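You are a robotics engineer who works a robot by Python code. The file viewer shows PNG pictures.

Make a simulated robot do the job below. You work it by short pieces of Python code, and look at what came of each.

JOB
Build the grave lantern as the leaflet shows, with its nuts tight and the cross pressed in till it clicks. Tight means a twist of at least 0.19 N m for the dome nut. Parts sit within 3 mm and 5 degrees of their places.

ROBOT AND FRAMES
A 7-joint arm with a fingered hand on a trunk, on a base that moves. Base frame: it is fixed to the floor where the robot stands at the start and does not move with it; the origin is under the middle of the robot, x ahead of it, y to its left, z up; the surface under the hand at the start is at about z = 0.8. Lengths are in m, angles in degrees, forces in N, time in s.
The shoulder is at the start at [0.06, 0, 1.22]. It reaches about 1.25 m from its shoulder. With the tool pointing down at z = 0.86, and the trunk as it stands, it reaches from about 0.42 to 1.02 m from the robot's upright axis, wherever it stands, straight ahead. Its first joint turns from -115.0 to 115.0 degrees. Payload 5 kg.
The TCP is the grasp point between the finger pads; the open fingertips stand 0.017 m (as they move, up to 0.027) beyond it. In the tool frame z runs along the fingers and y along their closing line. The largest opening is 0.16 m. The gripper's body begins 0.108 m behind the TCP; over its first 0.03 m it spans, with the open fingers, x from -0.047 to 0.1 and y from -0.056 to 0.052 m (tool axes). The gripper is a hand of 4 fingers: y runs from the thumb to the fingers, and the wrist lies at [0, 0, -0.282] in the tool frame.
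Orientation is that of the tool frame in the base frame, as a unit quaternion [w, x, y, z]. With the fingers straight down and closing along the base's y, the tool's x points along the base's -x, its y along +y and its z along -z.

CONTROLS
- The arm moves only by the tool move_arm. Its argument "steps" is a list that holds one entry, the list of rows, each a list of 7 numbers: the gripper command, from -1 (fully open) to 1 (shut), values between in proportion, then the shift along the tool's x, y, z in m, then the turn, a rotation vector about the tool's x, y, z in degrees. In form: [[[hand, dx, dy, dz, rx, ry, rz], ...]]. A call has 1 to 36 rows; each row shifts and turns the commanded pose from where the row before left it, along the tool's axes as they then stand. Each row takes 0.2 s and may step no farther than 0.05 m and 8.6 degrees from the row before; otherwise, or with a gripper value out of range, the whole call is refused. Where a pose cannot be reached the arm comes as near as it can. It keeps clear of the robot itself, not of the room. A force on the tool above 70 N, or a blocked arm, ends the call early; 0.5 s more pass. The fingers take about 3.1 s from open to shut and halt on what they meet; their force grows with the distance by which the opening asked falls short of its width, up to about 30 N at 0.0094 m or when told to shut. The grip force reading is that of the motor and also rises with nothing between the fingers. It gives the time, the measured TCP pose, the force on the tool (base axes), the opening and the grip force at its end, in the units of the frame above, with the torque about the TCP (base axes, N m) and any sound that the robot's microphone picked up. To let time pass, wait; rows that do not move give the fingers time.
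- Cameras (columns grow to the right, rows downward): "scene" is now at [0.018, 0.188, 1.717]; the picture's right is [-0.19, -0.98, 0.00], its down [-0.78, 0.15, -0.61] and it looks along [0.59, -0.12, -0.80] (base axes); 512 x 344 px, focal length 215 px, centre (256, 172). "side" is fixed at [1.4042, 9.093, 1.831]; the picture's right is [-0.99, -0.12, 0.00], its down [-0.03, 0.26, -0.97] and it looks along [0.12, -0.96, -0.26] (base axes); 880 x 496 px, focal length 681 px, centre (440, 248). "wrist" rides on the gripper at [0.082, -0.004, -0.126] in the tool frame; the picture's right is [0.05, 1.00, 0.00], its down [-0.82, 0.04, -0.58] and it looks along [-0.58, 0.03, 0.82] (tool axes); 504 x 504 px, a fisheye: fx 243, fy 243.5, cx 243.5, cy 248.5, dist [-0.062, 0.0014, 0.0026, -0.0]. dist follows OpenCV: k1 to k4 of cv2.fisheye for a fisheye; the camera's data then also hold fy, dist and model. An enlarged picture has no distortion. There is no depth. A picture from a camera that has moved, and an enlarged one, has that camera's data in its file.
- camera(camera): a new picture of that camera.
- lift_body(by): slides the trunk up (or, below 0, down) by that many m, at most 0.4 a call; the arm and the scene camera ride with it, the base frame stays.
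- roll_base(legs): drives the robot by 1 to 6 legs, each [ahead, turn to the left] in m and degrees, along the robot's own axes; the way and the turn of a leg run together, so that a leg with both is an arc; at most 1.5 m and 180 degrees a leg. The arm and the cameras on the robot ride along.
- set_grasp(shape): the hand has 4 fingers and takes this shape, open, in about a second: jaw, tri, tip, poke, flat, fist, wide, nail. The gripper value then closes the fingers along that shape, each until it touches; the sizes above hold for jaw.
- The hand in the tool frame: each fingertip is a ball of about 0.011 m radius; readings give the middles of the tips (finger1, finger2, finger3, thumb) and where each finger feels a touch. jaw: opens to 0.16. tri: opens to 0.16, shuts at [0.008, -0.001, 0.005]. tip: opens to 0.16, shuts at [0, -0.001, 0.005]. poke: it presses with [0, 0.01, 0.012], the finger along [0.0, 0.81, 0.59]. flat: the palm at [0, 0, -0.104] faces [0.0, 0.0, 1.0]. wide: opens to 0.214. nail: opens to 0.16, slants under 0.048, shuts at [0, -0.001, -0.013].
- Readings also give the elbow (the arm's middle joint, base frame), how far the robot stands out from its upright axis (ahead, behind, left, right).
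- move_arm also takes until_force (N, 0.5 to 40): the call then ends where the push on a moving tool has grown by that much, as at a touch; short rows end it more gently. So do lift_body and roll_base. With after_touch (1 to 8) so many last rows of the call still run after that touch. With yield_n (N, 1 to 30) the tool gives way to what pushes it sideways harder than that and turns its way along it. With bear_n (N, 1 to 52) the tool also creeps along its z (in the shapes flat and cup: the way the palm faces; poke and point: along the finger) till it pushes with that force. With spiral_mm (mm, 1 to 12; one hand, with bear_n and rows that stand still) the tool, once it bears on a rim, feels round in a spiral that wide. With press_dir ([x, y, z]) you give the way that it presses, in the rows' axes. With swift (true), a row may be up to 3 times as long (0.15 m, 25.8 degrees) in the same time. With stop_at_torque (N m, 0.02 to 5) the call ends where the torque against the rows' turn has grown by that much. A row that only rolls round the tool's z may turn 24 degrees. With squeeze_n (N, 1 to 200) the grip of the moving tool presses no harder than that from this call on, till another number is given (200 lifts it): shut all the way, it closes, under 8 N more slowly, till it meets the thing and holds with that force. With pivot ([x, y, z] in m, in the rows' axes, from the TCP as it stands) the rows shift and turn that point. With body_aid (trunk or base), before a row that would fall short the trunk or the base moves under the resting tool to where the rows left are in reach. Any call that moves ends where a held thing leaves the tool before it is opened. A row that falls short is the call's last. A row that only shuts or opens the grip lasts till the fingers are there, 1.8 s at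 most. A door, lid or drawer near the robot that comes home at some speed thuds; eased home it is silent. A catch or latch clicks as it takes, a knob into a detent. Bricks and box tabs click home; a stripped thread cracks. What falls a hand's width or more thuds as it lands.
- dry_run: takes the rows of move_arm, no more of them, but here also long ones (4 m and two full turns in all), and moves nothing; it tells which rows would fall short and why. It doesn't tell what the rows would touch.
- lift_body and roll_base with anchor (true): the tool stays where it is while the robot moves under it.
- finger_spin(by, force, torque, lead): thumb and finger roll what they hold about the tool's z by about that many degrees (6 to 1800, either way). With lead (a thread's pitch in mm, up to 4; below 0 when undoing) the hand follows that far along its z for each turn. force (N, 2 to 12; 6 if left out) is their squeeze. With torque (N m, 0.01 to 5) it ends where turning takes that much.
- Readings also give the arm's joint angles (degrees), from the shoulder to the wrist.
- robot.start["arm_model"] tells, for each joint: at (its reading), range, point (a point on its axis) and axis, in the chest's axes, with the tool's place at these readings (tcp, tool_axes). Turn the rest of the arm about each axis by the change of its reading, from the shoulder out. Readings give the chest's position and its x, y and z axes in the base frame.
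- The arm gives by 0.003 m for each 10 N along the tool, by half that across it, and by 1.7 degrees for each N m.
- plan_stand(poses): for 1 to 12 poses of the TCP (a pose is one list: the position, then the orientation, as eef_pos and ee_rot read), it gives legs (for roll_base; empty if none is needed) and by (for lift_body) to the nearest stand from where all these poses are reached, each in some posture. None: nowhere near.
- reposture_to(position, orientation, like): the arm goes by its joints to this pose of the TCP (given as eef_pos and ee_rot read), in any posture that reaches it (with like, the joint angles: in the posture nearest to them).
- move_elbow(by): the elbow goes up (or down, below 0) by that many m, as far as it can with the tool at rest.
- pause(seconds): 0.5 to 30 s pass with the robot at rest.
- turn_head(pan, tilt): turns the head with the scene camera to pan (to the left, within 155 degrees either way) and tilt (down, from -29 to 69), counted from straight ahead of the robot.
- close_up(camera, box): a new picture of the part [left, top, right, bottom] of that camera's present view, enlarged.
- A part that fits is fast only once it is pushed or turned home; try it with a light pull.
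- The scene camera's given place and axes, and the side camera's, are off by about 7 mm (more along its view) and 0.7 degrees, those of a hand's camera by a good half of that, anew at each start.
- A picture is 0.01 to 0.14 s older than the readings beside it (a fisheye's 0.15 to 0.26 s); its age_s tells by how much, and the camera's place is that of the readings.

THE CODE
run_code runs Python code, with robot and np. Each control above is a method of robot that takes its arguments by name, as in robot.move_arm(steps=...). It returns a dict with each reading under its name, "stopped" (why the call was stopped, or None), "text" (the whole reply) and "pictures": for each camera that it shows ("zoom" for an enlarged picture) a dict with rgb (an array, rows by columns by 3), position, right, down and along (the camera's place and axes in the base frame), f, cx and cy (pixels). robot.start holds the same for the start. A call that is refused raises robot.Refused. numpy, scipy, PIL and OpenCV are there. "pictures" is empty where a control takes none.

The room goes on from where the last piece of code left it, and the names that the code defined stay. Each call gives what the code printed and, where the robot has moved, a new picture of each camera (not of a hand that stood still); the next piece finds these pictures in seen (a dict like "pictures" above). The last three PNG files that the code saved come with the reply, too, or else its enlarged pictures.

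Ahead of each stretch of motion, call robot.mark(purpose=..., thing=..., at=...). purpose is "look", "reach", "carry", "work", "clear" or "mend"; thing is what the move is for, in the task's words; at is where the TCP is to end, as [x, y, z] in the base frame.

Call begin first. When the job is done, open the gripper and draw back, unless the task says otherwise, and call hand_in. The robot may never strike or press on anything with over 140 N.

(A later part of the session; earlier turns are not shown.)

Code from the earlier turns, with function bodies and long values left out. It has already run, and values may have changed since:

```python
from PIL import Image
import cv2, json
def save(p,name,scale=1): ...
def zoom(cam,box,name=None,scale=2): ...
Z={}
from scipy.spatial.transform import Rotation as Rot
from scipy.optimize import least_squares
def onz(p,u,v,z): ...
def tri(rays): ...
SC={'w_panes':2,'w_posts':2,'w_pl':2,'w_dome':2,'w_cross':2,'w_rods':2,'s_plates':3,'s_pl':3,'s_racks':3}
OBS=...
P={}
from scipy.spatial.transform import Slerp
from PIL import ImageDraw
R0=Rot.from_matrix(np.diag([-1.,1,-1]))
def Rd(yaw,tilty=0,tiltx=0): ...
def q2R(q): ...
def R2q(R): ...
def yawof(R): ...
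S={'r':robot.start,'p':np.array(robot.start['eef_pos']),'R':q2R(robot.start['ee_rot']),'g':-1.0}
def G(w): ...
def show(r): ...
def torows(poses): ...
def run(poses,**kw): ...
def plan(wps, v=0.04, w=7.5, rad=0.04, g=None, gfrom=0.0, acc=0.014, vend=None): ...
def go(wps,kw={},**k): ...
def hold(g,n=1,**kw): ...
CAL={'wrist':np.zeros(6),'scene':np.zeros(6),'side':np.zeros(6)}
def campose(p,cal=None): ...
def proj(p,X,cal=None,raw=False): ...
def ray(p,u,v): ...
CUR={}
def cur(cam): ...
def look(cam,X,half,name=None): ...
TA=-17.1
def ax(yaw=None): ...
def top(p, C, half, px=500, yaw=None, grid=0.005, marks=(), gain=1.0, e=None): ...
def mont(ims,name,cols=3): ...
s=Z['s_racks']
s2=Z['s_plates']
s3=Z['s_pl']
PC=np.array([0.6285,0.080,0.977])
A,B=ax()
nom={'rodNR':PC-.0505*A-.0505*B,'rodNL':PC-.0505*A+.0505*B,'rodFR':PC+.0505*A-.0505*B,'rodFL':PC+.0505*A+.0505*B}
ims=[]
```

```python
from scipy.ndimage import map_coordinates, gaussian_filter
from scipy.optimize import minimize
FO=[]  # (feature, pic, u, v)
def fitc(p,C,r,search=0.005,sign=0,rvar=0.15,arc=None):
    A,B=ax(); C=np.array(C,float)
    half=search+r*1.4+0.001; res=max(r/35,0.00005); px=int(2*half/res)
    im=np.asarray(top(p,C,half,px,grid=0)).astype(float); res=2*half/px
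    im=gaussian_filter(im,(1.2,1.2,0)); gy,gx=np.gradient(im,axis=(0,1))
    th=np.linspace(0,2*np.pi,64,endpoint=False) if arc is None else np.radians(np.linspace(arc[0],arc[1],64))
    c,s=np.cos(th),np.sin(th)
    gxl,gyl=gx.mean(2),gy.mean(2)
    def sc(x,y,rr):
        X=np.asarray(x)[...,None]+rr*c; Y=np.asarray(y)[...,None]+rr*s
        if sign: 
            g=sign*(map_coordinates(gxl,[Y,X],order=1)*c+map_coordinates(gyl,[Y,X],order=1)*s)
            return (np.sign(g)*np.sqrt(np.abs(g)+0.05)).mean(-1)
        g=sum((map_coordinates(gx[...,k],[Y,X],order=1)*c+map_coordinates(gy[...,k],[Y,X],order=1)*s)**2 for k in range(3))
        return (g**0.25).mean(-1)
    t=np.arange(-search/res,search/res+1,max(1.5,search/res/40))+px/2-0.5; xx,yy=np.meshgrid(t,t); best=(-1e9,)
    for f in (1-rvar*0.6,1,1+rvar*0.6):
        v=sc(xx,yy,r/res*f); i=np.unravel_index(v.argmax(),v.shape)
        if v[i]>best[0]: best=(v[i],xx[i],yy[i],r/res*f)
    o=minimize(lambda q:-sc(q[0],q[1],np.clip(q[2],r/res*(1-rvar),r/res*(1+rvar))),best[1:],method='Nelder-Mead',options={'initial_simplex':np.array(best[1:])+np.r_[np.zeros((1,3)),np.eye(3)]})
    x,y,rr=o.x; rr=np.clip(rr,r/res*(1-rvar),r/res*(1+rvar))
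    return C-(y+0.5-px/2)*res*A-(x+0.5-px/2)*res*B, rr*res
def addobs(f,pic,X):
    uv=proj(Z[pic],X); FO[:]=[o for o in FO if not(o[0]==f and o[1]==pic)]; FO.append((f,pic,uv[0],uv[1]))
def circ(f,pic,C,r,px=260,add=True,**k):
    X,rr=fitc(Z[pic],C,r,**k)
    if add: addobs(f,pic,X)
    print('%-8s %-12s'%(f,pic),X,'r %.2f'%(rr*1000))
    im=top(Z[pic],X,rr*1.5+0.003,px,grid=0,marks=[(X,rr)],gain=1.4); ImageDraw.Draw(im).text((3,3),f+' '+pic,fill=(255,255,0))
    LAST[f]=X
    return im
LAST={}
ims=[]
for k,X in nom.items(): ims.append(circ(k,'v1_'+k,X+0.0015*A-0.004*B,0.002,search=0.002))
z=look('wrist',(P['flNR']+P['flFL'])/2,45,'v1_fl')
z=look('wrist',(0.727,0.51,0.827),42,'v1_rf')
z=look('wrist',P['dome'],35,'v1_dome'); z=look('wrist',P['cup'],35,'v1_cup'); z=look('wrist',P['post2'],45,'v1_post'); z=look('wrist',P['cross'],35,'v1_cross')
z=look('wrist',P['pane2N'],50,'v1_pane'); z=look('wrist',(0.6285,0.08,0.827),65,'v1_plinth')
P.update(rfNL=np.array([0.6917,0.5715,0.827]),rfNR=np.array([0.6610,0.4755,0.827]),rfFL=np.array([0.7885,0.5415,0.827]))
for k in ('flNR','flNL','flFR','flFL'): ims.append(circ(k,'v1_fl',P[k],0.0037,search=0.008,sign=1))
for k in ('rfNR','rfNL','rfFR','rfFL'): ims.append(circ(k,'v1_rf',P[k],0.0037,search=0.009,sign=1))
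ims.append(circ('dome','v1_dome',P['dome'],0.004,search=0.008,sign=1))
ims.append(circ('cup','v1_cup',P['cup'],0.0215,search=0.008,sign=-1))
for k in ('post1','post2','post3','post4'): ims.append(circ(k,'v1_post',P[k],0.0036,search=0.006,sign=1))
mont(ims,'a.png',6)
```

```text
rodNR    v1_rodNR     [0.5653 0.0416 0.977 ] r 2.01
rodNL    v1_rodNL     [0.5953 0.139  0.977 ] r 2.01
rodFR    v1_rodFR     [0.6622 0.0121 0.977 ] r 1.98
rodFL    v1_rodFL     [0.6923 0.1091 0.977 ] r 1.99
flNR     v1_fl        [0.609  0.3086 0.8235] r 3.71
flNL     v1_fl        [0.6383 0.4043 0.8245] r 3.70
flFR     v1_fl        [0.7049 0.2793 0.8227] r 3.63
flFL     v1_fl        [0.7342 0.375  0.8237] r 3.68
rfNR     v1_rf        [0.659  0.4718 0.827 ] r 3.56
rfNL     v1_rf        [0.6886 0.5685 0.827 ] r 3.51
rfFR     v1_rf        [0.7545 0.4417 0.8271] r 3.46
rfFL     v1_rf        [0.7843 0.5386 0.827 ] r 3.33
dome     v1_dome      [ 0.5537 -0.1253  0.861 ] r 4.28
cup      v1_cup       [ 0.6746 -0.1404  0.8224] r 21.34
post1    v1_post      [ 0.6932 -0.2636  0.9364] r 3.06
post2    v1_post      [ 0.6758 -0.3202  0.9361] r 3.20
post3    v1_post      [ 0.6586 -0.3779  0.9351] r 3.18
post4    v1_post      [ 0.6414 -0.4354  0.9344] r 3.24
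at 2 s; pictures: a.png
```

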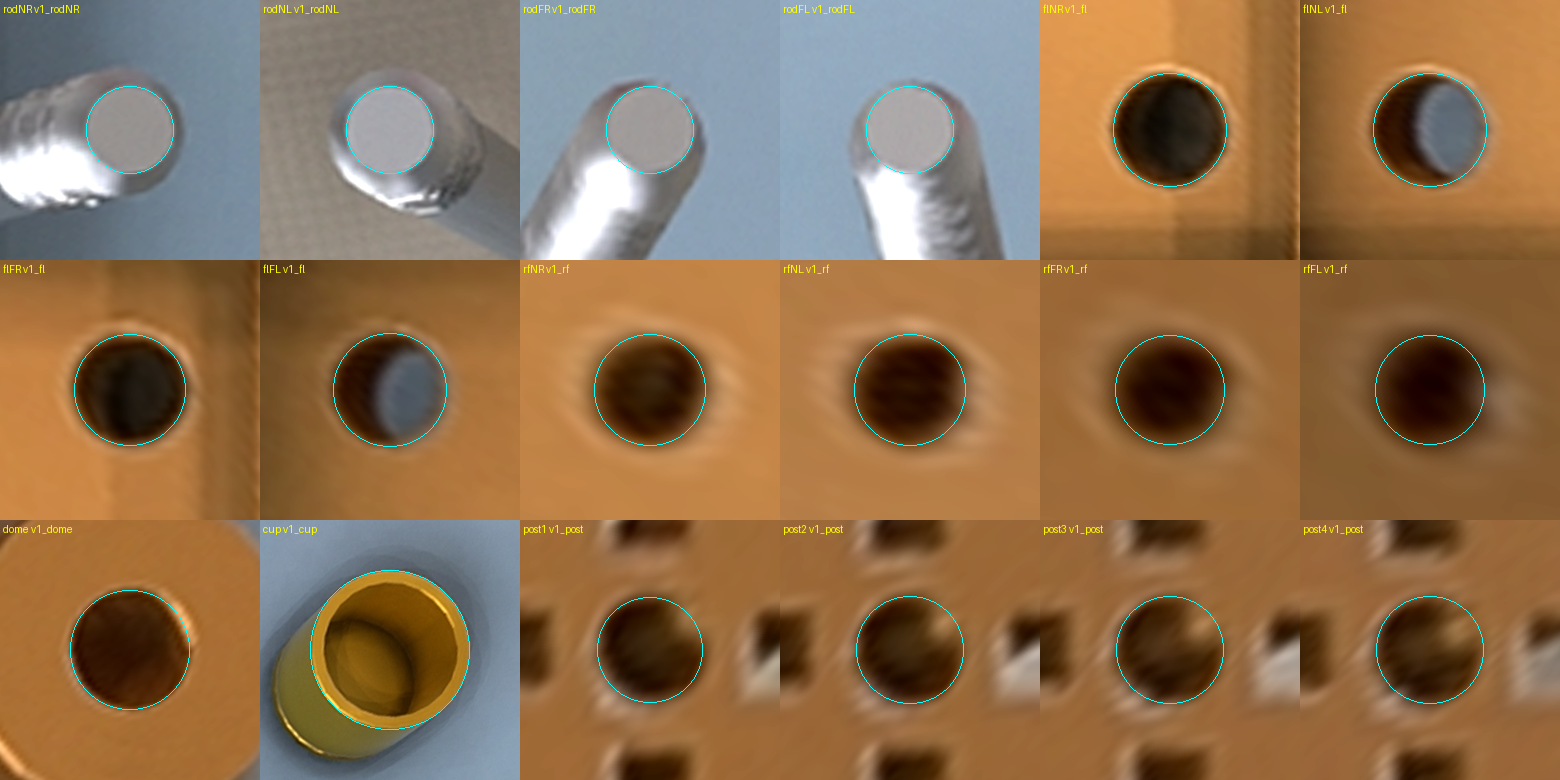

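```python
ims=[]
for k,o in OBS.items():
    for n,u,v in o:
        if k.startswith(('rod','post','fl','rf')) or k in('dome','cup'):
            X=onz(Z[n],u/SC[n],v/SC[n],P[k][2])
            rr={'ro':0.002,'po':0.0035,'fl':0.0037,'rf':0.0037,'do':0.0042,'cu':0.0213}[k[:2]]
            if k.startswith('rod') and n[0]=='s': continue
            ims.append(circ(k,n,X,rr,px=170,search=0.0015,sign={'ro':0,'cu':-1}.get(k[:2],1)))
for k,u,v in [('rfNL',245,651),('rfNR',600,687),('rfFL',382,361)]:
    ims.append(circ(k,'s_plates',onz(Z['s_plates'],u/3,v/3,0.827),0.0037,px=170,search=0.0015,sign=1))
mont(ims,'a.png',9)
PT={}
def bundle(verbose=True,extra=None,sp=0.0005,sr=0.15):
    feats=sorted({o[0] for o in FO}); feats=[f for f in feats if len({(Z[o[1]]['cam'],Z[o[1]]['view']) for o in FO if o[0]==f})>1]
    ob=[o for o in FO if o[0] in feats]
    views=sorted({(Z[o[1]]['cam'],Z[o[1]]['view']) for o in ob})
    x0=np.r_[CAL['wrist'],CAL['scene'],np.zeros(6*len(views)),np.concatenate([PT.get(f,LAST.get(f,P.get(f))) for f in feats])]
    nv=12+6*len(views)
    pos=np.array([Z[o[1]]['position'] for o in ob]); Ms=np.array([Rot.from_matrix(np.array([Z[o[1]][k] for k in('right','down','along')]).T).as_matrix() for o in ob])
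    ci=np.array([0 if Z[o[1]]['cam']=='wrist' else 1 for o in ob]); vi=np.array([views.index((Z[o[1]]['cam'],Z[o[1]]['view'])) for o in ob]); fi=np.array([feats.index(o[0]) for o in ob])
    dd=np.array([[(o[2]-Z[o[1]]['cx'])/Z[o[1]]['f'],(o[3]-Z[o[1]]['cy'])/Z[o[1]]['f'],1] for o in ob]); dd/=np.linalg.norm(dd,axis=1)[:,None]
    def res(x,raw=False):
        c=x[:12].reshape(2,6)[ci]; V=x[12:nv].reshape(-1,6); X=x[nv:].reshape(-1,3)
        o=pos+np.einsum('nij,nj->ni',Ms,c[:,:3])+V[vi,:3]
        d=Rot.from_rotvec(V[vi,3:]).apply(np.einsum('nij,nj->ni',Ms,Rot.from_rotvec(c[:,3:]).apply(dd)))
        w=X[fi]-o; e=np.cross(w,d); n=np.linalg.norm(w,axis=1)
        if raw: return e
        e=e/(0.00008+0.0003*n)[:,None]
        out=[e.ravel(),x[:3]/0.003,x[3:6]/np.radians(0.4),x[6:9]/0.007,x[9:12]/np.radians(0.7),(V[:,:3]/sp).ravel(),(V[:,3:]/np.radians(sr)).ravel()]
        D=dict(zip(feats,X))
        for g in ('rod','fl','rf','post'):
            zz=np.array([D[f][2] for f in feats if f.startswith(g) and len(f)<=len(g)+2])
            if len(zz)>1: out.append((zz-zz.mean())/0.0001)
        if extra: out.append(extra(D,x))
        return np.concatenate(out)
    o=least_squares(res,x0,x_scale=0.001,loss='soft_l1',f_scale=2.5); x=o.x
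    CAL['wrist'],CAL['scene']=x[:6].copy(),x[6:12].copy()
    V=x[12:nv].reshape(-1,6)
    for p in Z.values():
        if (p['cam'],p['view']) in views: i=views.index((p['cam'],p['view'])); p['dp'],p['dr']=V[i,:3].copy(),V[i,3:].copy()
    PT.update(dict(zip(feats,x[nv:].reshape(-1,3))))
    sd=np.sqrt(np.diag(np.linalg.pinv(o.jac.T@o.jac)))
    e=np.linalg.norm(res(x,True),axis=1)*1000
    print('wrist mm',x[:3]*1000,'deg',np.degrees(x[3:6]),'sd',sd[:3]*1000,np.degrees(sd[3:6])); print('scene mm',x[6:9]*1000,'deg',np.degrees(x[9:12]))
    print('rms mm %.2f'%np.sqrt((e**2).mean()),[(ob[i][:2],round(e[i],2)) for i in np.argsort(-e)[:3]])
    if verbose:
        for v,q in list(zip(views,V))[-6:]: print(v,np.round(q[:3]*1000,2),np.round(np.degrees(q[3:]),2))
        for i,f in enumerate(feats):
            if verbose is True or f.startswith(verbose): print(f,PT[f],np.round(sd[nv+3*i:nv+3*i+3]*1000,1))
def square(pre,D=None):
    D=D or PT
    X=np.array([D[pre+k] for k in('NR','NL','FR','FL')]); c=X.mean(0)
    a=(X[2]+X[3]-X[0]-X[1])/2; b=(X[1]+X[3]-X[0]-X[2])/2
    return c,np.degrees(np.arctan2(a[1]-b[0],a[0]+b[1])),np.linalg.norm(a),np.linalg.norm(b)
bundle()
for k in('rod','fl','rf'): print(k,square(k))
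```

```text
rodNR    w_rods       [0.5636 0.0452 0.9772] r 2.01
rodNL    w_rods       [0.5934 0.142  0.9787] r 2.03
rodFR    w_cross      [0.6612 0.0154 0.9763] r 2.04
dome     w_dome       [ 0.5516 -0.1253  0.861 ] r 4.30
dome     s_pl         [ 0.5529 -0.1198  0.861 ] r 4.20
cup      w_dome       [ 0.6729 -0.1424  0.8224] r 21.59
cup      s_pl         [ 0.6739 -0.1378  0.8224] r 21.60
post1    w_posts      [ 0.6922 -0.2682  0.9364] r 3.19
post1    s_racks      [ 0.6906 -0.2644  0.9364] r 3.13
post2    w_posts      [ 0.6746 -0.3255  0.9361] r 3.17
post2    s_racks      [ 0.6721 -0.3214  0.9361] r 3.13
post3    w_posts      [ 0.6572 -0.3834  0.9351] r 3.16
post3    s_racks      [ 0.6544 -0.3789  0.9351] r 3.05
post4    w_posts      [ 0.6397 -0.4414  0.9344] r 3.14
post4    s_racks      [ 0.6362 -0.4365  0.9344] r 3.13
flNR     w_pl         [0.6073 0.3097 0.8235] r 3.67
flNR     s_plates     [0.6126 0.3141 0.8235] r 3.58
flNL     w_pl         [0.6367 0.4051 0.8245] r 3.65
flNL     s_plates     [0.6429 0.4099 0.8245] r 3.65
flFR     w_pl         [0.7034 0.2803 0.8227] r 3.54
flFR     s_plates     [0.7094 0.2844 0.8227] r 3.37
flFL     w_pl         [0.7327 0.3759 0.8237] r 3.57
flFL     s_plates     [0.74   0.3801 0.8237] r 3.61
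rfFR     w_pl         [0.7529 0.4417 0.8271] r 3.50
rfFR     s_plates     [0.7606 0.447  0.8271] r 3.53
rfNL     s_plates     [0.6952 0.5734 0.827 ] r 3.59
rfNR     s_plates     [0.6641 0.4771 0.827 ] r 3.52
rfFL     s_plates     [0.7923 0.5438 0.827 ] r 3.16
wrist mm [-0.3929 -1.6834 -0.7439] deg [-0.3318 -0.5221  0.0221] sd [2.4918 2.8332 2.6604] [0.186  0.1764 0.2103]
scene mm [ 1.4279 -6.0462  1.9076] deg [-0.3135  0.3633 -0.4091]
rms mm 0.10 [(('rfFL', 's_plates'), np.float64(0.27)), (('flFR', 's_plates'), np.float64(0.27)), (('rfNR', 's_plates'), np.float64(0.22))]
('scene', 0) [ 0.03 -0.01  0.01] [-0.02  0.02  0.  ]
('wrist', 0) [ 0.08 -0.1  -0.14] [ 0.01 -0.    0.  ]
('wrist', 1.9) [-0.11  0.12  0.13] [-0.07 -0.03 -0.04]
cup [ 0.6739 -0.1468  0.8218] [2.9 2.6 3.7]
dome [ 0.552  -0.1283  0.8629] [2.9 2.7 3.5]
flFL [0.7359 0.3706 0.8219] [3.1 3.1 3.8]
flFR [0.7059 0.275  0.8219] [3.  2.8 3.8]
flNL [0.6402 0.4005 0.8219] [3.1 3.3 3.8]
flNR [0.6102 0.3048 0.8219] [3.  3.  3.8]
post1 [ 0.6922 -0.2729  0.9361] [2.9 2.7 3.5]
post2 [ 0.6742 -0.3305  0.9361] [3.  2.9 3.5]
post3 [ 0.6562 -0.388   0.9361] [3.1 3.1 3.5]
post4 [ 0.6382 -0.4455  0.9361] [3.3 3.4 3.5]
rfFL [0.7869 0.5336 0.8242] [3.5 3.8 3.9]
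rfFR [0.7568 0.4375 0.8242] [3.3 3.4 3.9]
rfNL [0.6911 0.5632 0.8242] [3.5 3.9 3.9]
rfNR [0.6611 0.4675 0.8242] [3.3 3.5 3.9]
rodFR [0.6597 0.0107 0.9808] [2.6 2.4 3.2]
rodNL [0.5941 0.1364 0.9808] [2.7 2.6 3.2]
rodNR [0.564  0.0407 0.9808] [2.7 2.6 3.2]
Traceback (most recent call last):
  File "code11", line 57, in <module>
    for k in('rod','fl','rf'): print(k,square(k))
                                       ~~~~~~^^^
  File "code11", line 53, in square
    X=np.array([D[pre+k] for k in('NR','NL','FR','FL')]); c=X.mean(0)
                ~^^^^^^^
KeyError: 'rodFL'
at 2 s; pictures: a.png
```

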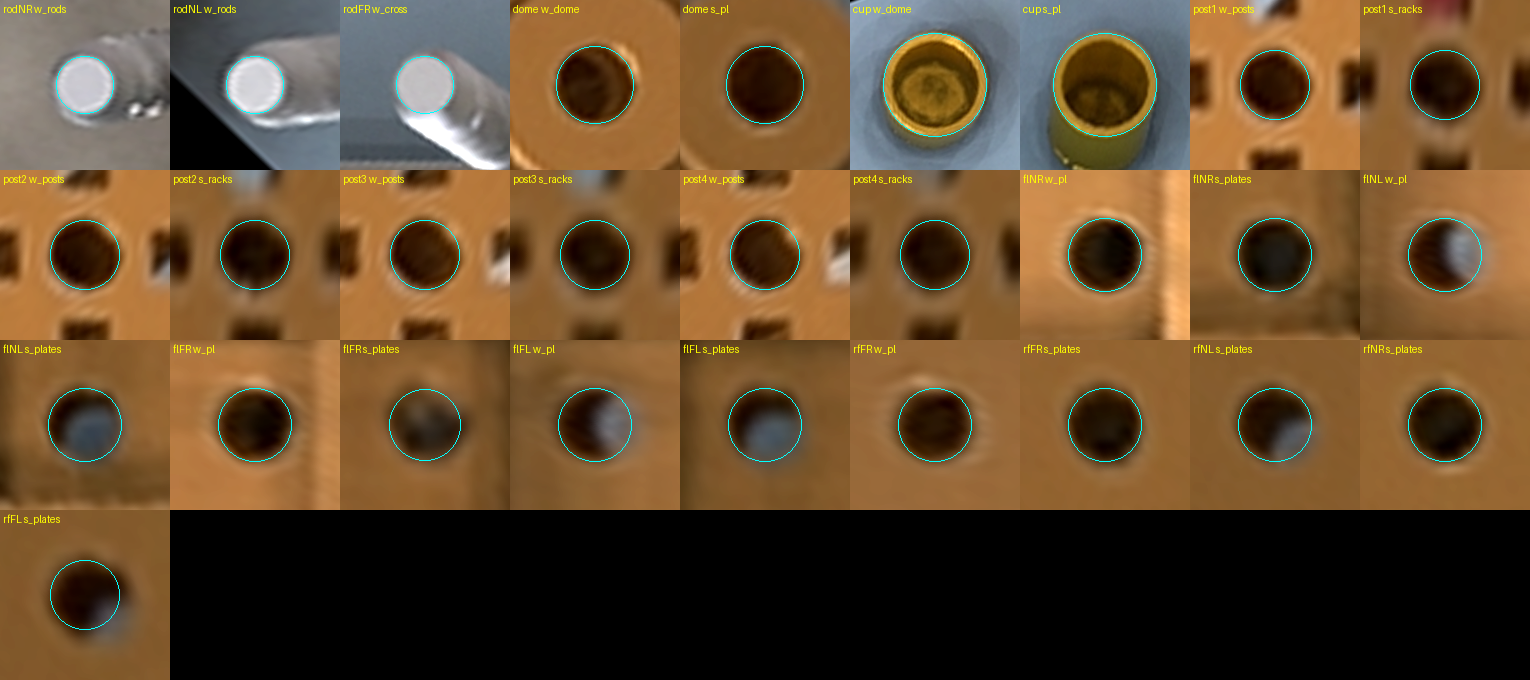

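```python
PT['rodFL']=onz(Z['v1_rodFL'],*[o for o in FO if o[0]=='rodFL'][0][2:],PT['rodNL'][2])
for k in('rod','fl','rf'): print(k,square(k))
def toolpose(p):
    rd=p['rd']; return np.array(rd['eef_pos'])+p.get('dp',0)*0, q2R(rd['ee_rot'])
def tipview(z,i,px=500,half=0.02):
    o,R=toolpose(z); X=o+R.apply(z['rd']['fingertips'][i]); zz={k:v for k,v in z.items() if k not in('dp','dr')}
    c,M=campose(zz); d=(X-c)/np.linalg.norm(X-c); e2=-(M[:,0]-d*(M[:,0]@d)); e2/=np.linalg.norm(e2); e1=np.cross(d,e2)
    if e1@M[:,1]>0: e1=-e1
    return top(zz,X,half,px,grid=0.002,marks=[(X,0.011)],gain=2.0,e=(e1,e2))
r=S['r']; print(r['fingertips']); o=np.array(r['eef_pos']);R=q2R(r['ee_rot']); ims=[]
for i in (3,0,1,2):
    z=look('wrist',o+R.apply(r['fingertips'][i]),40,'v1_tip%d'%i); ims.append(tipview(z,i))
mont(ims,'a.png',2)
```

```text
rod (array([0.6269, 0.0735, 0.9808]), np.float64(-17.408504924790776), np.float64(0.10020069390984146), np.float64(0.10024964680741265))
fl (array([0.673 , 0.3377, 0.8219]), np.float64(-17.367280353407637), np.float64(0.10025227170085924), np.float64(0.10021589151883611))
rf (array([0.724 , 0.5005, 0.8242]), np.float64(-17.343335536789027), np.float64(0.10031478713603988), np.float64(0.10046636845429244))
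[[0.03, 0.0871, 0.0067], [-0.0002, 0.0873, 0.0054], [-0.0304, 0.0872, 0.0054], [-0.0004, -0.0886, 0.0043]]
at 2 s; pictures: a.png
```

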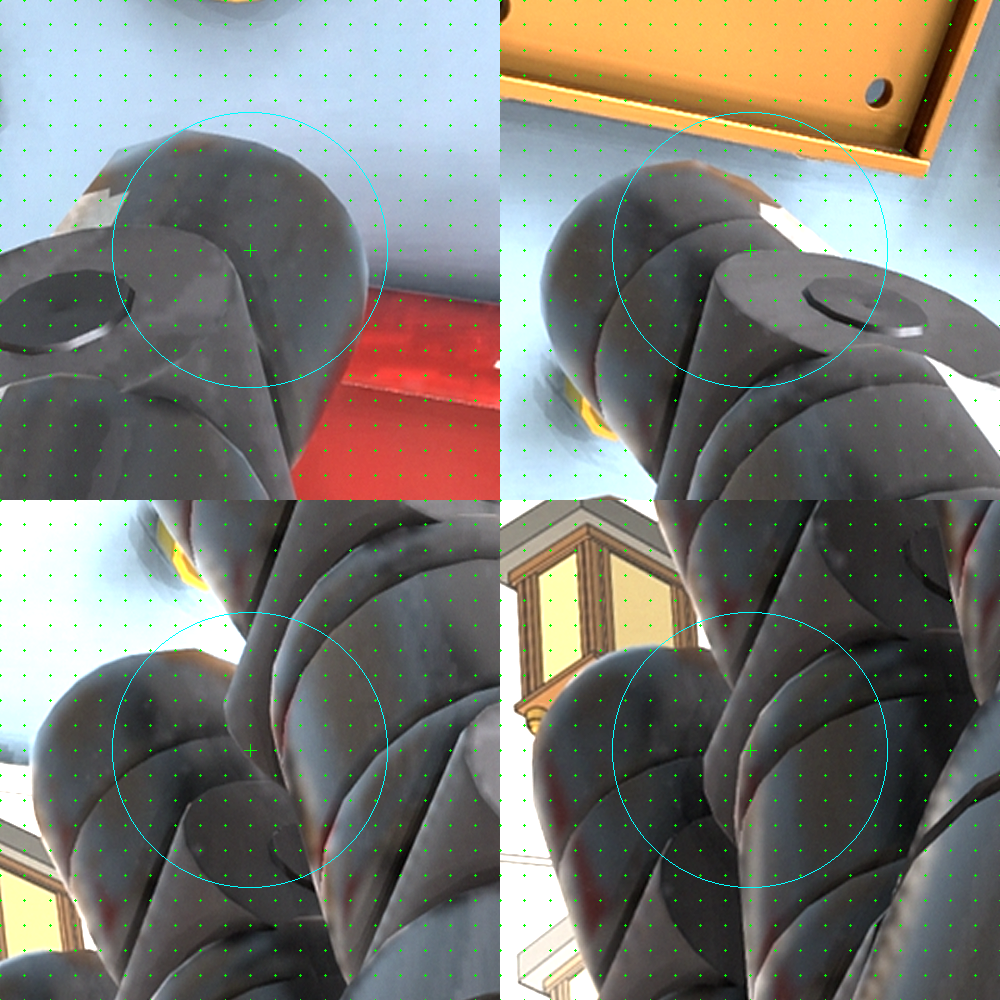

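```python
TIPS=[]
def addtip(z,i,x,y,px=500,half=0.02):
    o,R=toolpose(z); X=o+R.apply(z['rd']['fingertips'][i]); zz={k:v for k,v in z.items() if k not in('dp','dr')}
    c,M=campose(zz); d=(X-c)/np.linalg.norm(X-c); e2=-(M[:,0]-d*(M[:,0]@d)); e2/=np.linalg.norm(e2); e1=np.cross(d,e2)
    if e1@M[:,1]>0: e1=-e1
    Y=X-(y-px/2)*2*half/px*e1-(x-px/2)*2*half/px*e2
    dc=M.T@(Y-c); dc/=np.linalg.norm(dc)
    c0,M0=campose(zz,np.zeros(6)); TIPS.append((M0.T@(X-c0),dc))
for i,x,y in [(3,206,292),(0,178,297),(1,170,286),(2,170,284)]: addtip(Z['v1_tip%d'%i],i,x,y)
def extra(D,x):
    out=[np.cross(X-x[:3],Rot.from_rotvec(x[3:6]).apply(d))/0.0007 for X,d in TIPS]
    for g in('rod','fl','rf'):
        for a,b in(('NR','NL'),('NR','FR'),('FR','FL'),('NL','FL')):
            if g+a in D and g+b in D: out.append([(np.linalg.norm(D[g+a]-D[g+b])-0.1)/0.0002])
    return np.concatenate(out)
bundle(extra=extra)
PT['rodFL']=onz(Z['v1_rodFL'],*[o for o in FO if o[0]=='rodFL'][0][2:],PT['rodNL'][2])
for k in('rod','fl','rf'): print(k,square(k))
TA=-17.35
mont([tipview(Z['v1_tip%d'%i],i,400) for i in (3,0,1,2)],'a.png',4)
```

```text
wrist mm [ 5.1158 -4.6502 -3.3468] deg [-0.2931 -0.5168  0.1078] sd [0.7404 0.5986 0.7786] [0.1744 0.1677 0.1598]
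scene mm [-4.1447 -4.0469  0.5882] deg [-0.3719  0.4103 -0.3132]
rms mm 0.11 [(('rfFL', 's_plates'), np.float64(0.34)), (('flFR', 's_plates'), np.float64(0.28)), (('rfNR', 's_plates'), np.float64(0.22))]
('scene', 0) [0.02 0.02 0.01] [-0.02  0.02  0.  ]
('wrist', 0) [ 0.47  0.33 -0.25] [ 0.   -0.03 -0.03]
('wrist', 1.9) [-0.49 -0.35  0.24] [-0.11 -0.03 -0.08]
cup [ 0.6696 -0.1408  0.8229] [1.2 0.9 1.3]
dome [ 0.548  -0.1221  0.864 ] [1.1 0.9 1.1]
flFL [0.7323 0.3753 0.8235] [1.5 0.9 1.2]
flFR [0.7022 0.2799 0.8235] [1.3 0.8 1.2]
flNL [0.6369 0.4053 0.8235] [1.5 0.9 1.2]
flNR [0.6068 0.3099 0.8235] [1.3 0.9 1.2]
post1 [ 0.6877 -0.2667  0.937 ] [1.4 1.  1.3]
post2 [ 0.6696 -0.3241  0.937 ] [1.5 1.2 1.3]
post3 [ 0.6515 -0.3814  0.937 ] [1.7 1.3 1.3]
post4 [ 0.6334 -0.4387  0.937 ] [1.8 1.5 1.3]
rfFL [0.7833 0.5375 0.8259] [1.9 1.  1.4]
rfFR [0.7533 0.442  0.8259] [1.7 1.  1.4]
rfNL [0.6879 0.5674 0.8259] [2.  1.  1.4]
rfNR [0.6579 0.472  0.8259] [1.7 1.  1.4]
rodFR [0.6558 0.0164 0.9816] [0.8 0.7 0.9]
rodNL [0.5905 0.1419 0.9816] [0.8 0.8 0.9]
rodNR [0.5604 0.0465 0.9816] [0.8 0.8 0.9]
rod (array([0.6232, 0.0791, 0.9816]), np.float64(-17.512399727918655), np.float64(0.1000223526187356), np.float64(0.10007475787853762))
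fl (array([0.6695, 0.3426, 0.8235]), np.float64(-17.48168448459755), np.float64(0.09998617671957204), np.float64(0.09998683982279762))
rf (array([0.7206, 0.5047, 0.8259]), np.float64(-17.467707117714212), np.float64(0.100001425325934), np.float64(0.10003215627131277))
at 2 s; pictures: a.png
```

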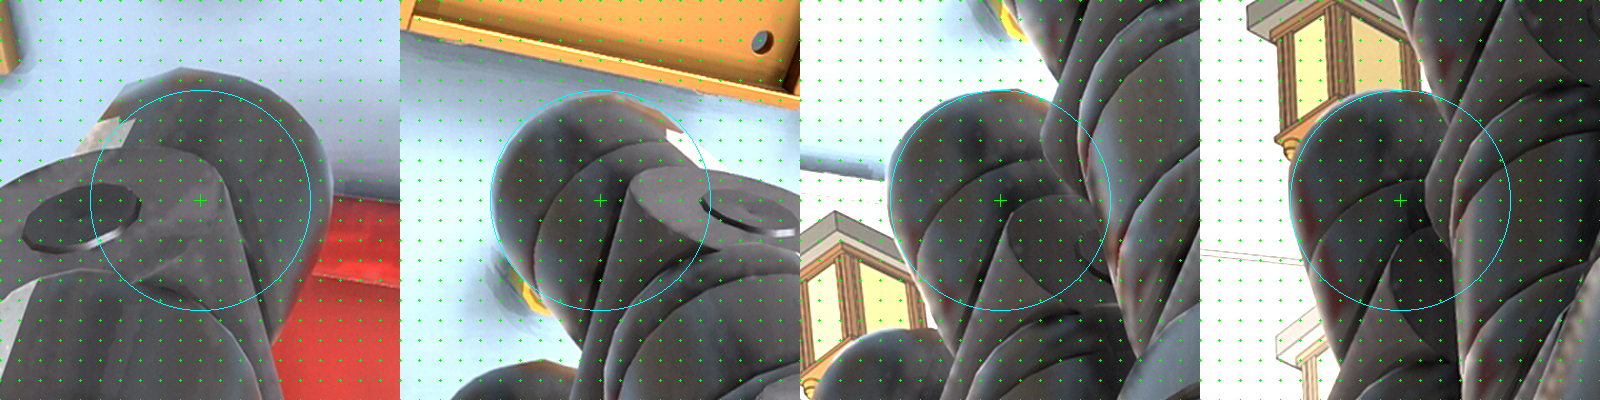

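```python
TA=-17.48
c=square('fl')[0]
r=go([((c[0],c[1]-0.01,1.05),Rd(TA)),((c[0],c[1],0.885),Rd(TA))],g=G(0.150),rad=0.09)
ims=[]
for k in ('flNR','flNL','flFR','flFL','rfNR','rfNL'):
    look('wrist',PT[k],30,'v2_'+k); ims.append(circ(k,'v2_'+k,PT[k],0.0037,search=0.003,sign=1,px=200))
for k in ('rodNR','rodNL','rodFR','rodFL'):
    print(k,proj(cur('wrist'),PT[k]))
mont(ims,'a.png',6)
z=look('wrist',c,95,'v2_fl'); top(z,[c[0],c[1],0.830],0.08,900,grid=0.005).save('b.png')
z=look('side',c,41,'v2_side'); save(z,'c.png',2)
```

```text
t 4.7 pos [0.6698, 0.3422, 0.8845] yaw -17.61 zax [ 0.0006  0.004  -1.    ] F [-0.3, 0.1, 0.9] M [0.01, 0.02, 0.01] w 0.1503 gf 0.0 stop None
   meas-cmd mm [ 0.3 -0.4 -0.5] deg [ 0.23 -0.03 -0.13] J [-17.6, 49.4, 16.1, 97.1, -20.4, 36.4, -27.4]
   >> joints allow a turn about the tool's z of: [260.0, -170.0]
flNR     v2_flNR      [0.6063 0.3122 0.8235] r 3.55
flNL     v2_flNL      [0.6358 0.4062 0.8235] r 3.76
flFR     v2_flFR      [0.7003 0.2825 0.8235] r 3.60
flFL     v2_flFL      [0.7301 0.3765 0.8235] r 3.66
rfNR     v2_rfNR      [0.6565 0.4719 0.8259] r 3.65
rfNL     v2_rfNL      [0.6864 0.5662 0.8259] r 3.51
rodNR [-60.3201 276.6446]
rodNL [-41.4136 291.6781]
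rodFR [-18.0163 338.5632]
rodFL [ 17.373  364.9988]
at 5 s; pictures: scene, wrist, side, a.png, b.png, c.png
```

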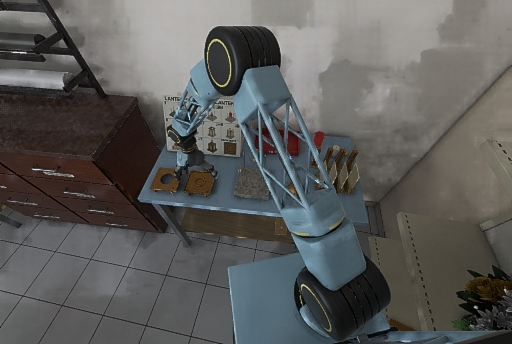

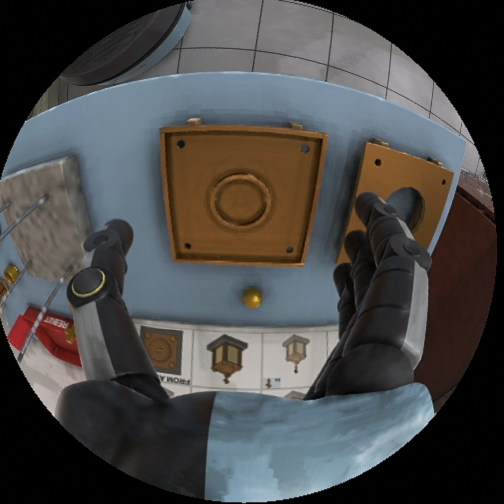

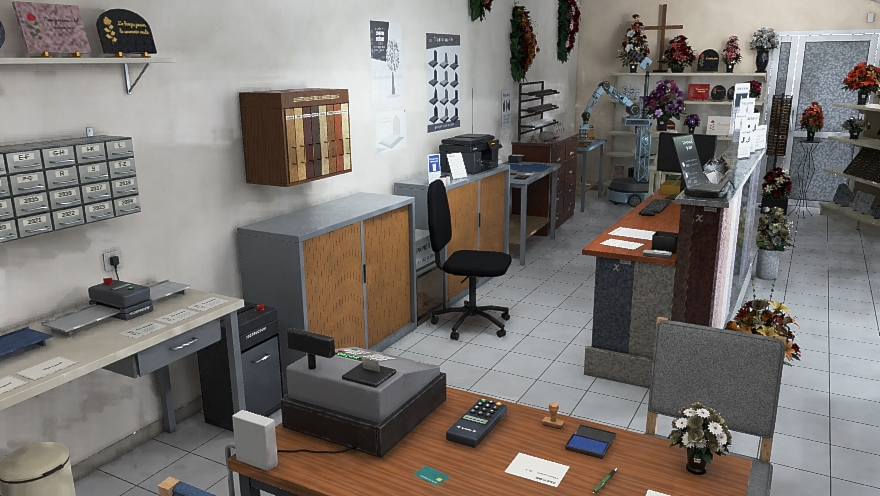

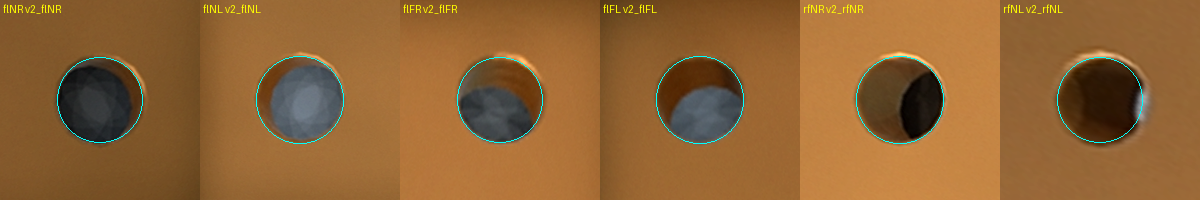

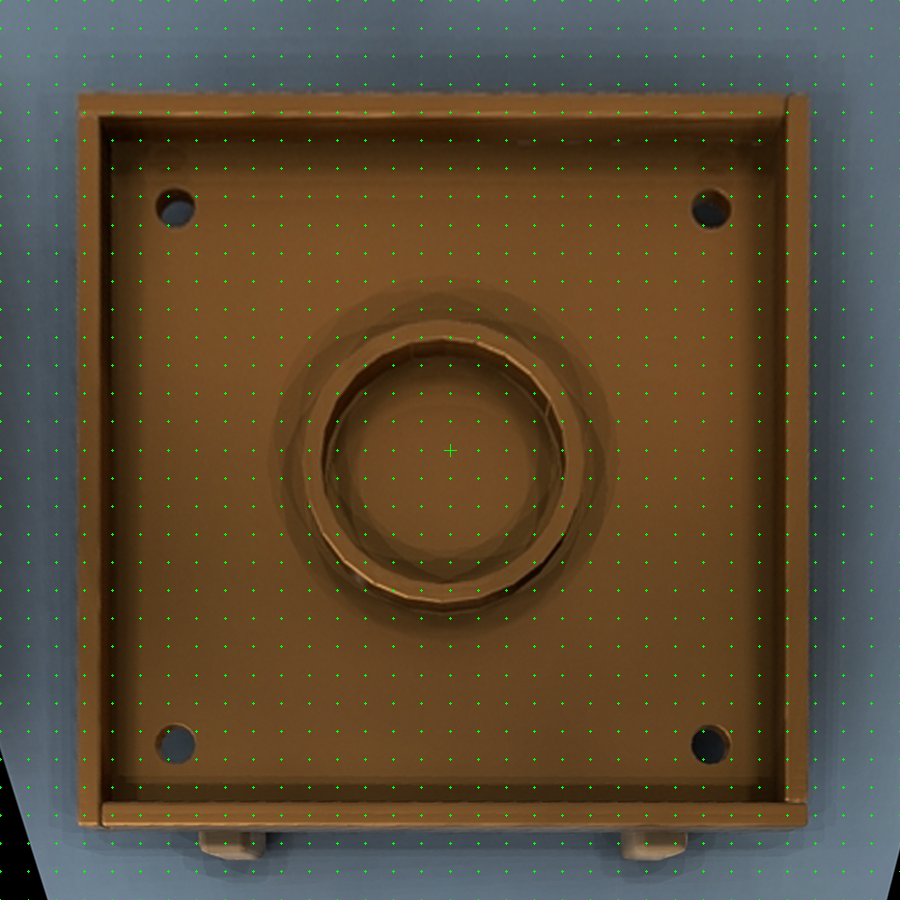

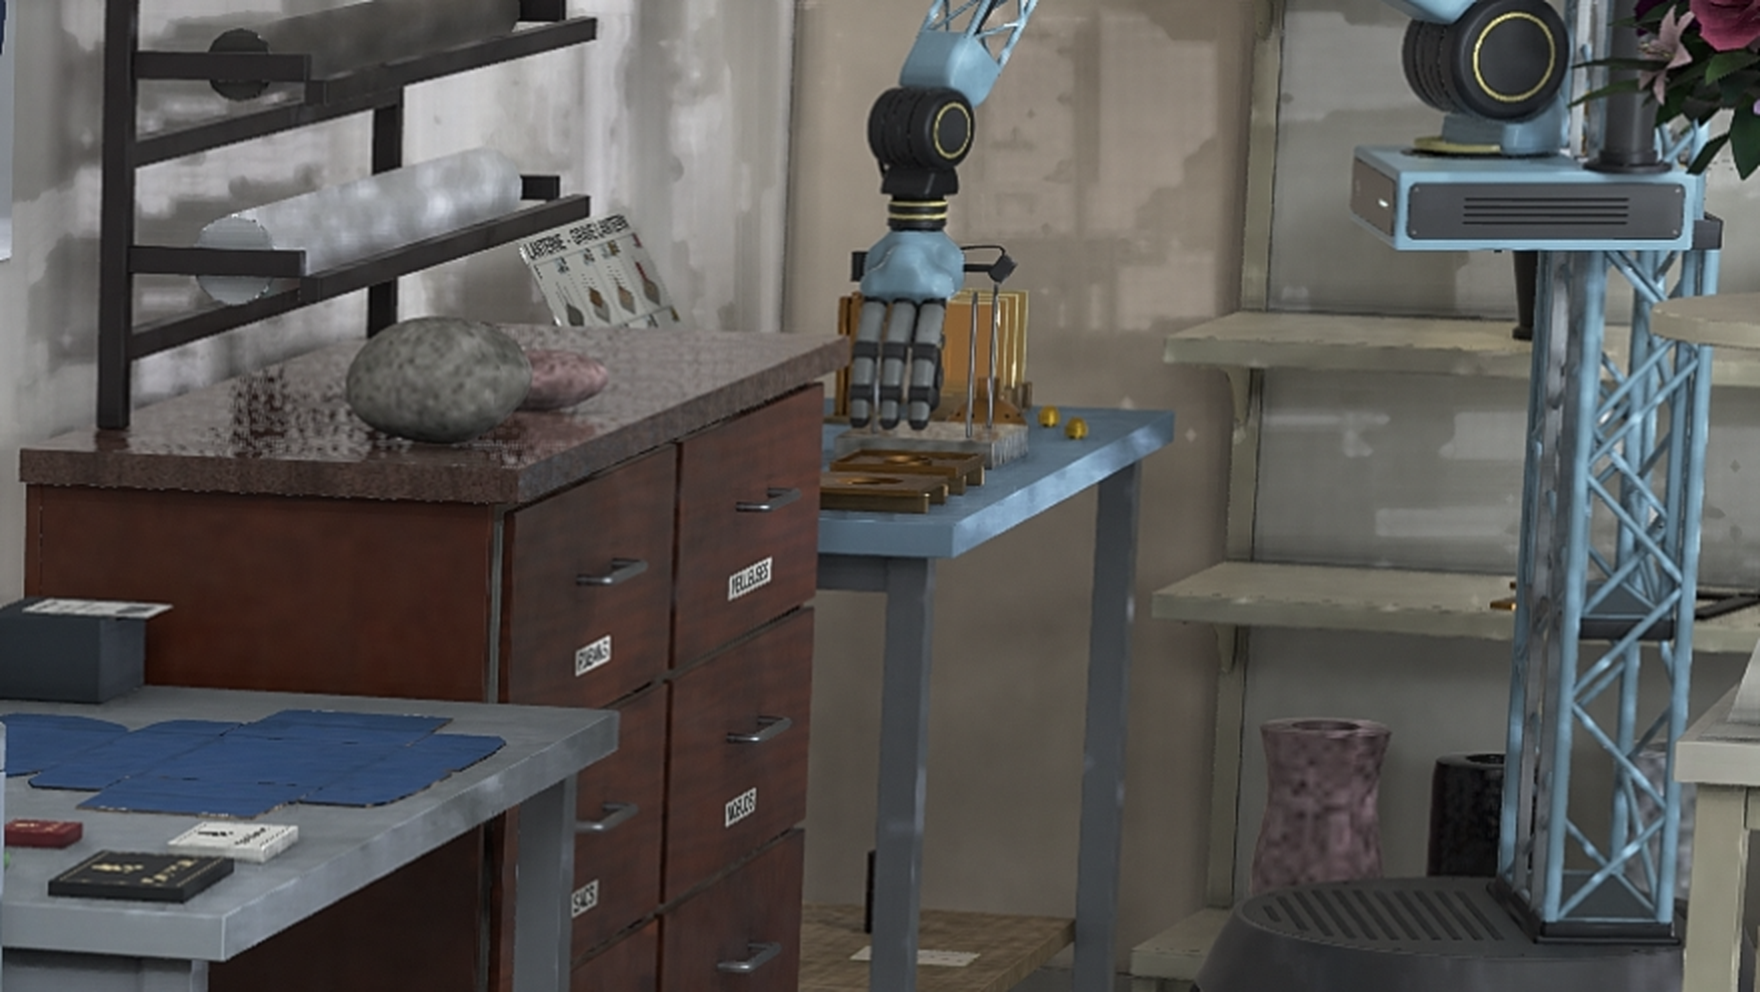

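```python
z=look('wrist',(0.81,0.32,0.81),30,'v2_nut'); save(z,'b.png')
bundle(extra=extra)
PT['rodFL']=onz(Z['v1_rodFL'],*[o for o in FO if o[0]=='rodFL'][0][2:],PT['rodNL'][2])
for k in('rod','fl','rf'): print(k,square(k))
print(S['r']['text'])
c=square('fl')[0]
ims=[top(Z['v2_fl'],c+[0,0,dz],0.07,700,grid=0.005) for dz in (0.0,0.008)]
mont(ims,'a.png')
```

```text
wrist mm [ 5.4783 -4.3386 -3.2241] deg [-0.2044 -0.613   0.0564] sd [0.653  0.5094 0.7772] [0.136  0.1329 0.1294]
scene mm [-7.574  -4.279  -0.5731] deg [-0.432   0.5787 -0.3734]
rms mm 0.12 [(('rfNL', 's_plates'), np.float64(0.27)), (('rfFL', 's_plates'), np.float64(0.25)), (('flFL', 's_plates'), np.float64(0.22))]
('scene', 0) [0.02 0.03 0.02] [-0.03  0.02 -0.  ]
('wrist', 0) [ 0.53  0.54 -0.34] [ 0.   -0.   -0.02]
('wrist', 1.9) [-0.5  -0.04 -0.32] [-0.1  -0.01 -0.07]
('wrist', 4.7) [-0.04 -0.54  0.71] [-0.04 -0.04 -0.01]
cup [ 0.6694 -0.1412  0.8219] [1.2 0.8 1.2]
dome [ 0.5476 -0.1224  0.8634] [1.1 0.8 1.1]
flFL [0.7321 0.3759 0.8215] [0.8 0.7 0.9]
flFR [0.7021 0.2805 0.8215] [0.8 0.7 0.9]
flNL [0.6367 0.406  0.8215] [0.9 0.7 0.9]
flNR [0.6066 0.3106 0.8215] [0.8 0.7 0.9]
post1 [ 0.6877 -0.2671  0.9364] [1.3 1.  1.2]
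post2 [ 0.6696 -0.3247  0.9365] [1.4 1.1 1.2]
post3 [ 0.6515 -0.3823  0.9365] [1.5 1.3 1.2]
post4 [ 0.6334 -0.44    0.9365] [1.6 1.4 1.2]
rfFL [0.7832 0.538  0.8239] [1.1 0.8 1.1]
rfFR [0.7531 0.4425 0.8239] [0.9 0.8 1.1]
rfNL [0.6878 0.568  0.8239] [1.1 0.8 1.1]
rfNR [0.6576 0.4726 0.8239] [1.  0.7 1.1]
rodFR [0.6557 0.0166 0.9809] [0.8 0.6 0.8]
rodNL [0.5904 0.1422 0.9809] [0.7 0.7 0.8]
rodNR [0.5603 0.0467 0.9809] [0.7 0.7 0.8]
rod (array([0.6231, 0.0794, 0.9809]), np.float64(-17.497954671722773), np.float64(0.10003242205285322), np.float64(0.10012860166621926))
fl (array([0.6694, 0.3432, 0.8215]), np.float64(-17.505913929616874), np.float64(0.10010599621529166), np.float64(0.10001378309741259))
rf (array([0.7204, 0.5053, 0.8239]), np.float64(-17.489163510899004), np.float64(0.10003508781752288), np.float64(0.10003075763837634))
time_s: 4.7
eef_pos: [0.6698, 0.3422, 0.8845]
ee_rot: [0.0, 0.153, 0.988, 0.002]
contact_force: [-0.3, 0.1, 0.9]
moment: [0.01, 0.02, 0.01]
width: 0.1503
gripper_force: 0.0
shape: jaw
fingertips: [[0.0302, 0.0862, 0.0069], [0.0, 0.0867, 0.006], [-0.0296, 0.0858, 0.0061], [0.0005, -0.0881, 0.0042]]
joint angles: [-17.6, 49.4, 16.1, 97.1, -20.4, 36.4, -27.4]
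elbow: [0.4445, 0.1333, 1.5137]
joints allow a turn about the tool's z of: [260.0, -170.0]
trunk travel left (down, up): [-0.575, 0.415]
robot x, y, heading: [-0.0034, 0.0003, 0.2]
stands out: [0.74, 0.31, 0.45, 0.35]
chest position: [0.0008, -0.0008, 1.2198]
chest axes: [[1.0, 0.0001, -0.0001], [-0.0001, 1.0, -0.0003], [0.0001, 0.0003, 1.0]]
head pan, tilt: [-11.1, 52.7]
at 5 s; pictures: b.png, a.png
```

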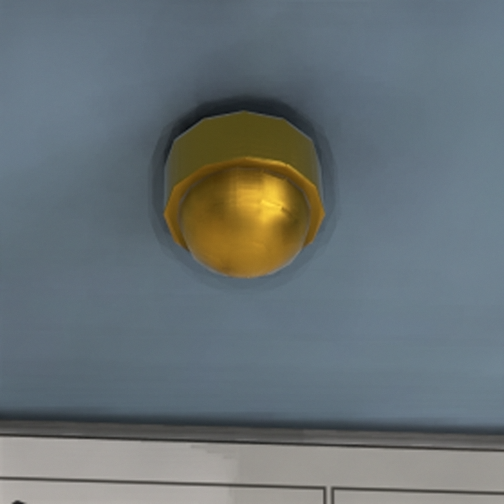

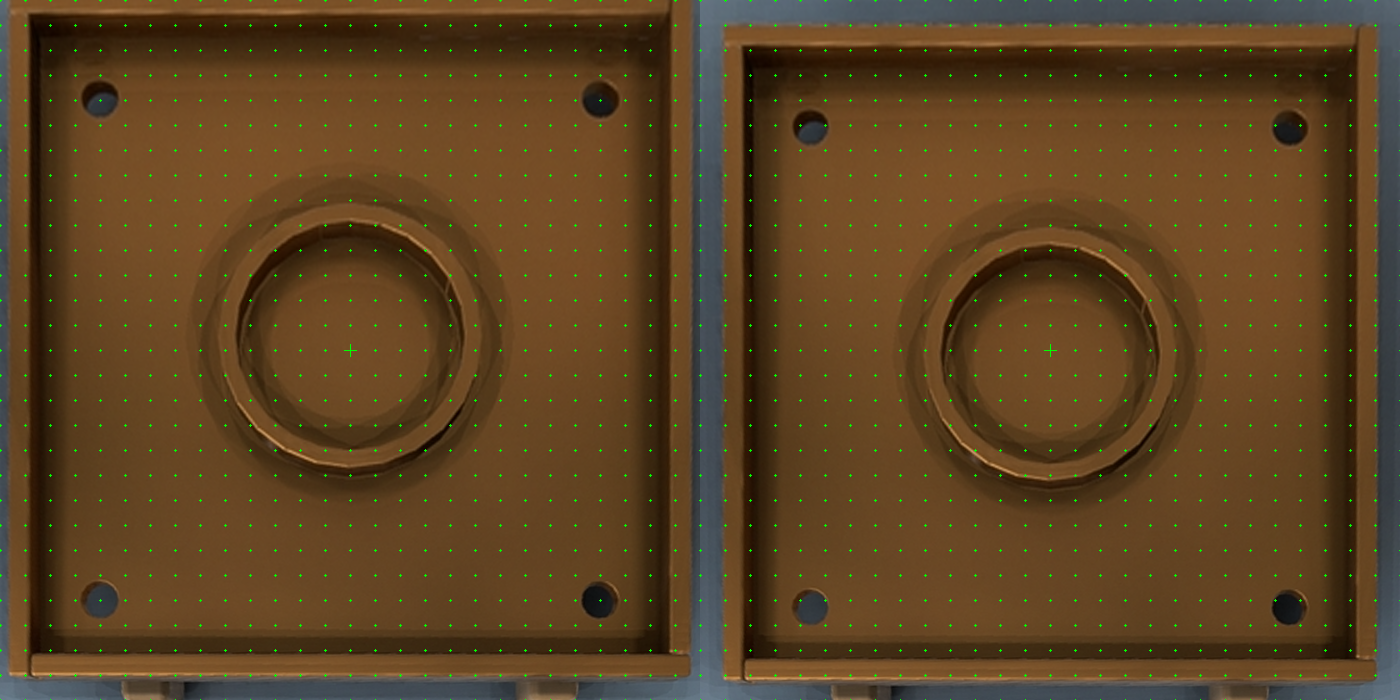

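```python
TA=-17.5
c=square('fl')[0]
r=go([((c[0],c[1],0.829),Rd(TA))],g=G(0.146),v=0.02,acc=0.008)
r=hold(G(0.115),1,squeeze_n=20)
r=hold(G(0.115),2)
print(r['fingertips'])
```

```text
t 6.1 pos [0.6687, 0.3443, 0.83] yaw -17.61 zax [ 0.0006  0.004  -1.    ] F [-0.2, -0.2, -0.2] M [0.01, 0.03, 0.0] w 0.1429 gf 0.1 stop None
   meas-cmd mm [-0.7  1.1  1. ] deg [ 0.23 -0.03 -0.11] J [-19.0, 54.2, 14.4, 96.0, -21.6, 32.4, -26.3]
   >> joints allow a turn about the tool's z of: [260.0, -180.0]
t 7.5 pos [0.6689, 0.3463, 0.8291] yaw -17.61 zax [ 0.0006  0.004  -1.    ] F [1.2, 1.6, 0.0] M [-0.02, 0.0, 0.0] w 0.1253 gf 19.3 stop None
   meas-cmd mm [-0.5  3.1  0.1] deg [ 0.23 -0.03 -0.11] J [-19.1, 54.2, 14.4, 96.0, -21.6, 32.4, -26.3]
   >> mean force: [-0.22, 0.78, 0.31]
   >> touch: [[0.0299, 0.063, 0.0059], [0.0005, 0.0629, 0.0059], [-0.0299, 0.0638, 0.0063], [-0.0006, -0.0695, 0.0025]]
   >> joints allow a turn about the tool's z of: [260.0, -180.0]
t 7.9 pos [0.6689, 0.3462, 0.829] yaw -17.61 zax [ 0.0006  0.004  -1.    ] F [1.4, 2.5, -0.2] M [-0.02, -0.01, -0.03] w 0.1245 gf 20.0 stop None
   meas-cmd mm [-0.5  3.   0. ] deg [ 0.23 -0.03 -0.11] J [-19.1, 54.2, 14.4, 96.0, -21.6, 32.4, -26.3]
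   >> mean force: [0.93, 1.94, 0.11]
   >> touch: [[0.0293, 0.0623, 0.0066], [-0.0001, 0.0631, 0.0065], [-0.0304, 0.0643, 0.0062], [0.0007, -0.0693, 0.0029]]
   >> joints allow a turn about the tool's z of: [260.0, -180.0]
[[0.0299, 0.0717, 0.0063], [0.0005, 0.0724, 0.0061], [-0.0296, 0.0724, 0.0068], [-0.0004, -0.0772, 0.0049]]
at 8 s; pictures: scene, wrist, side
```

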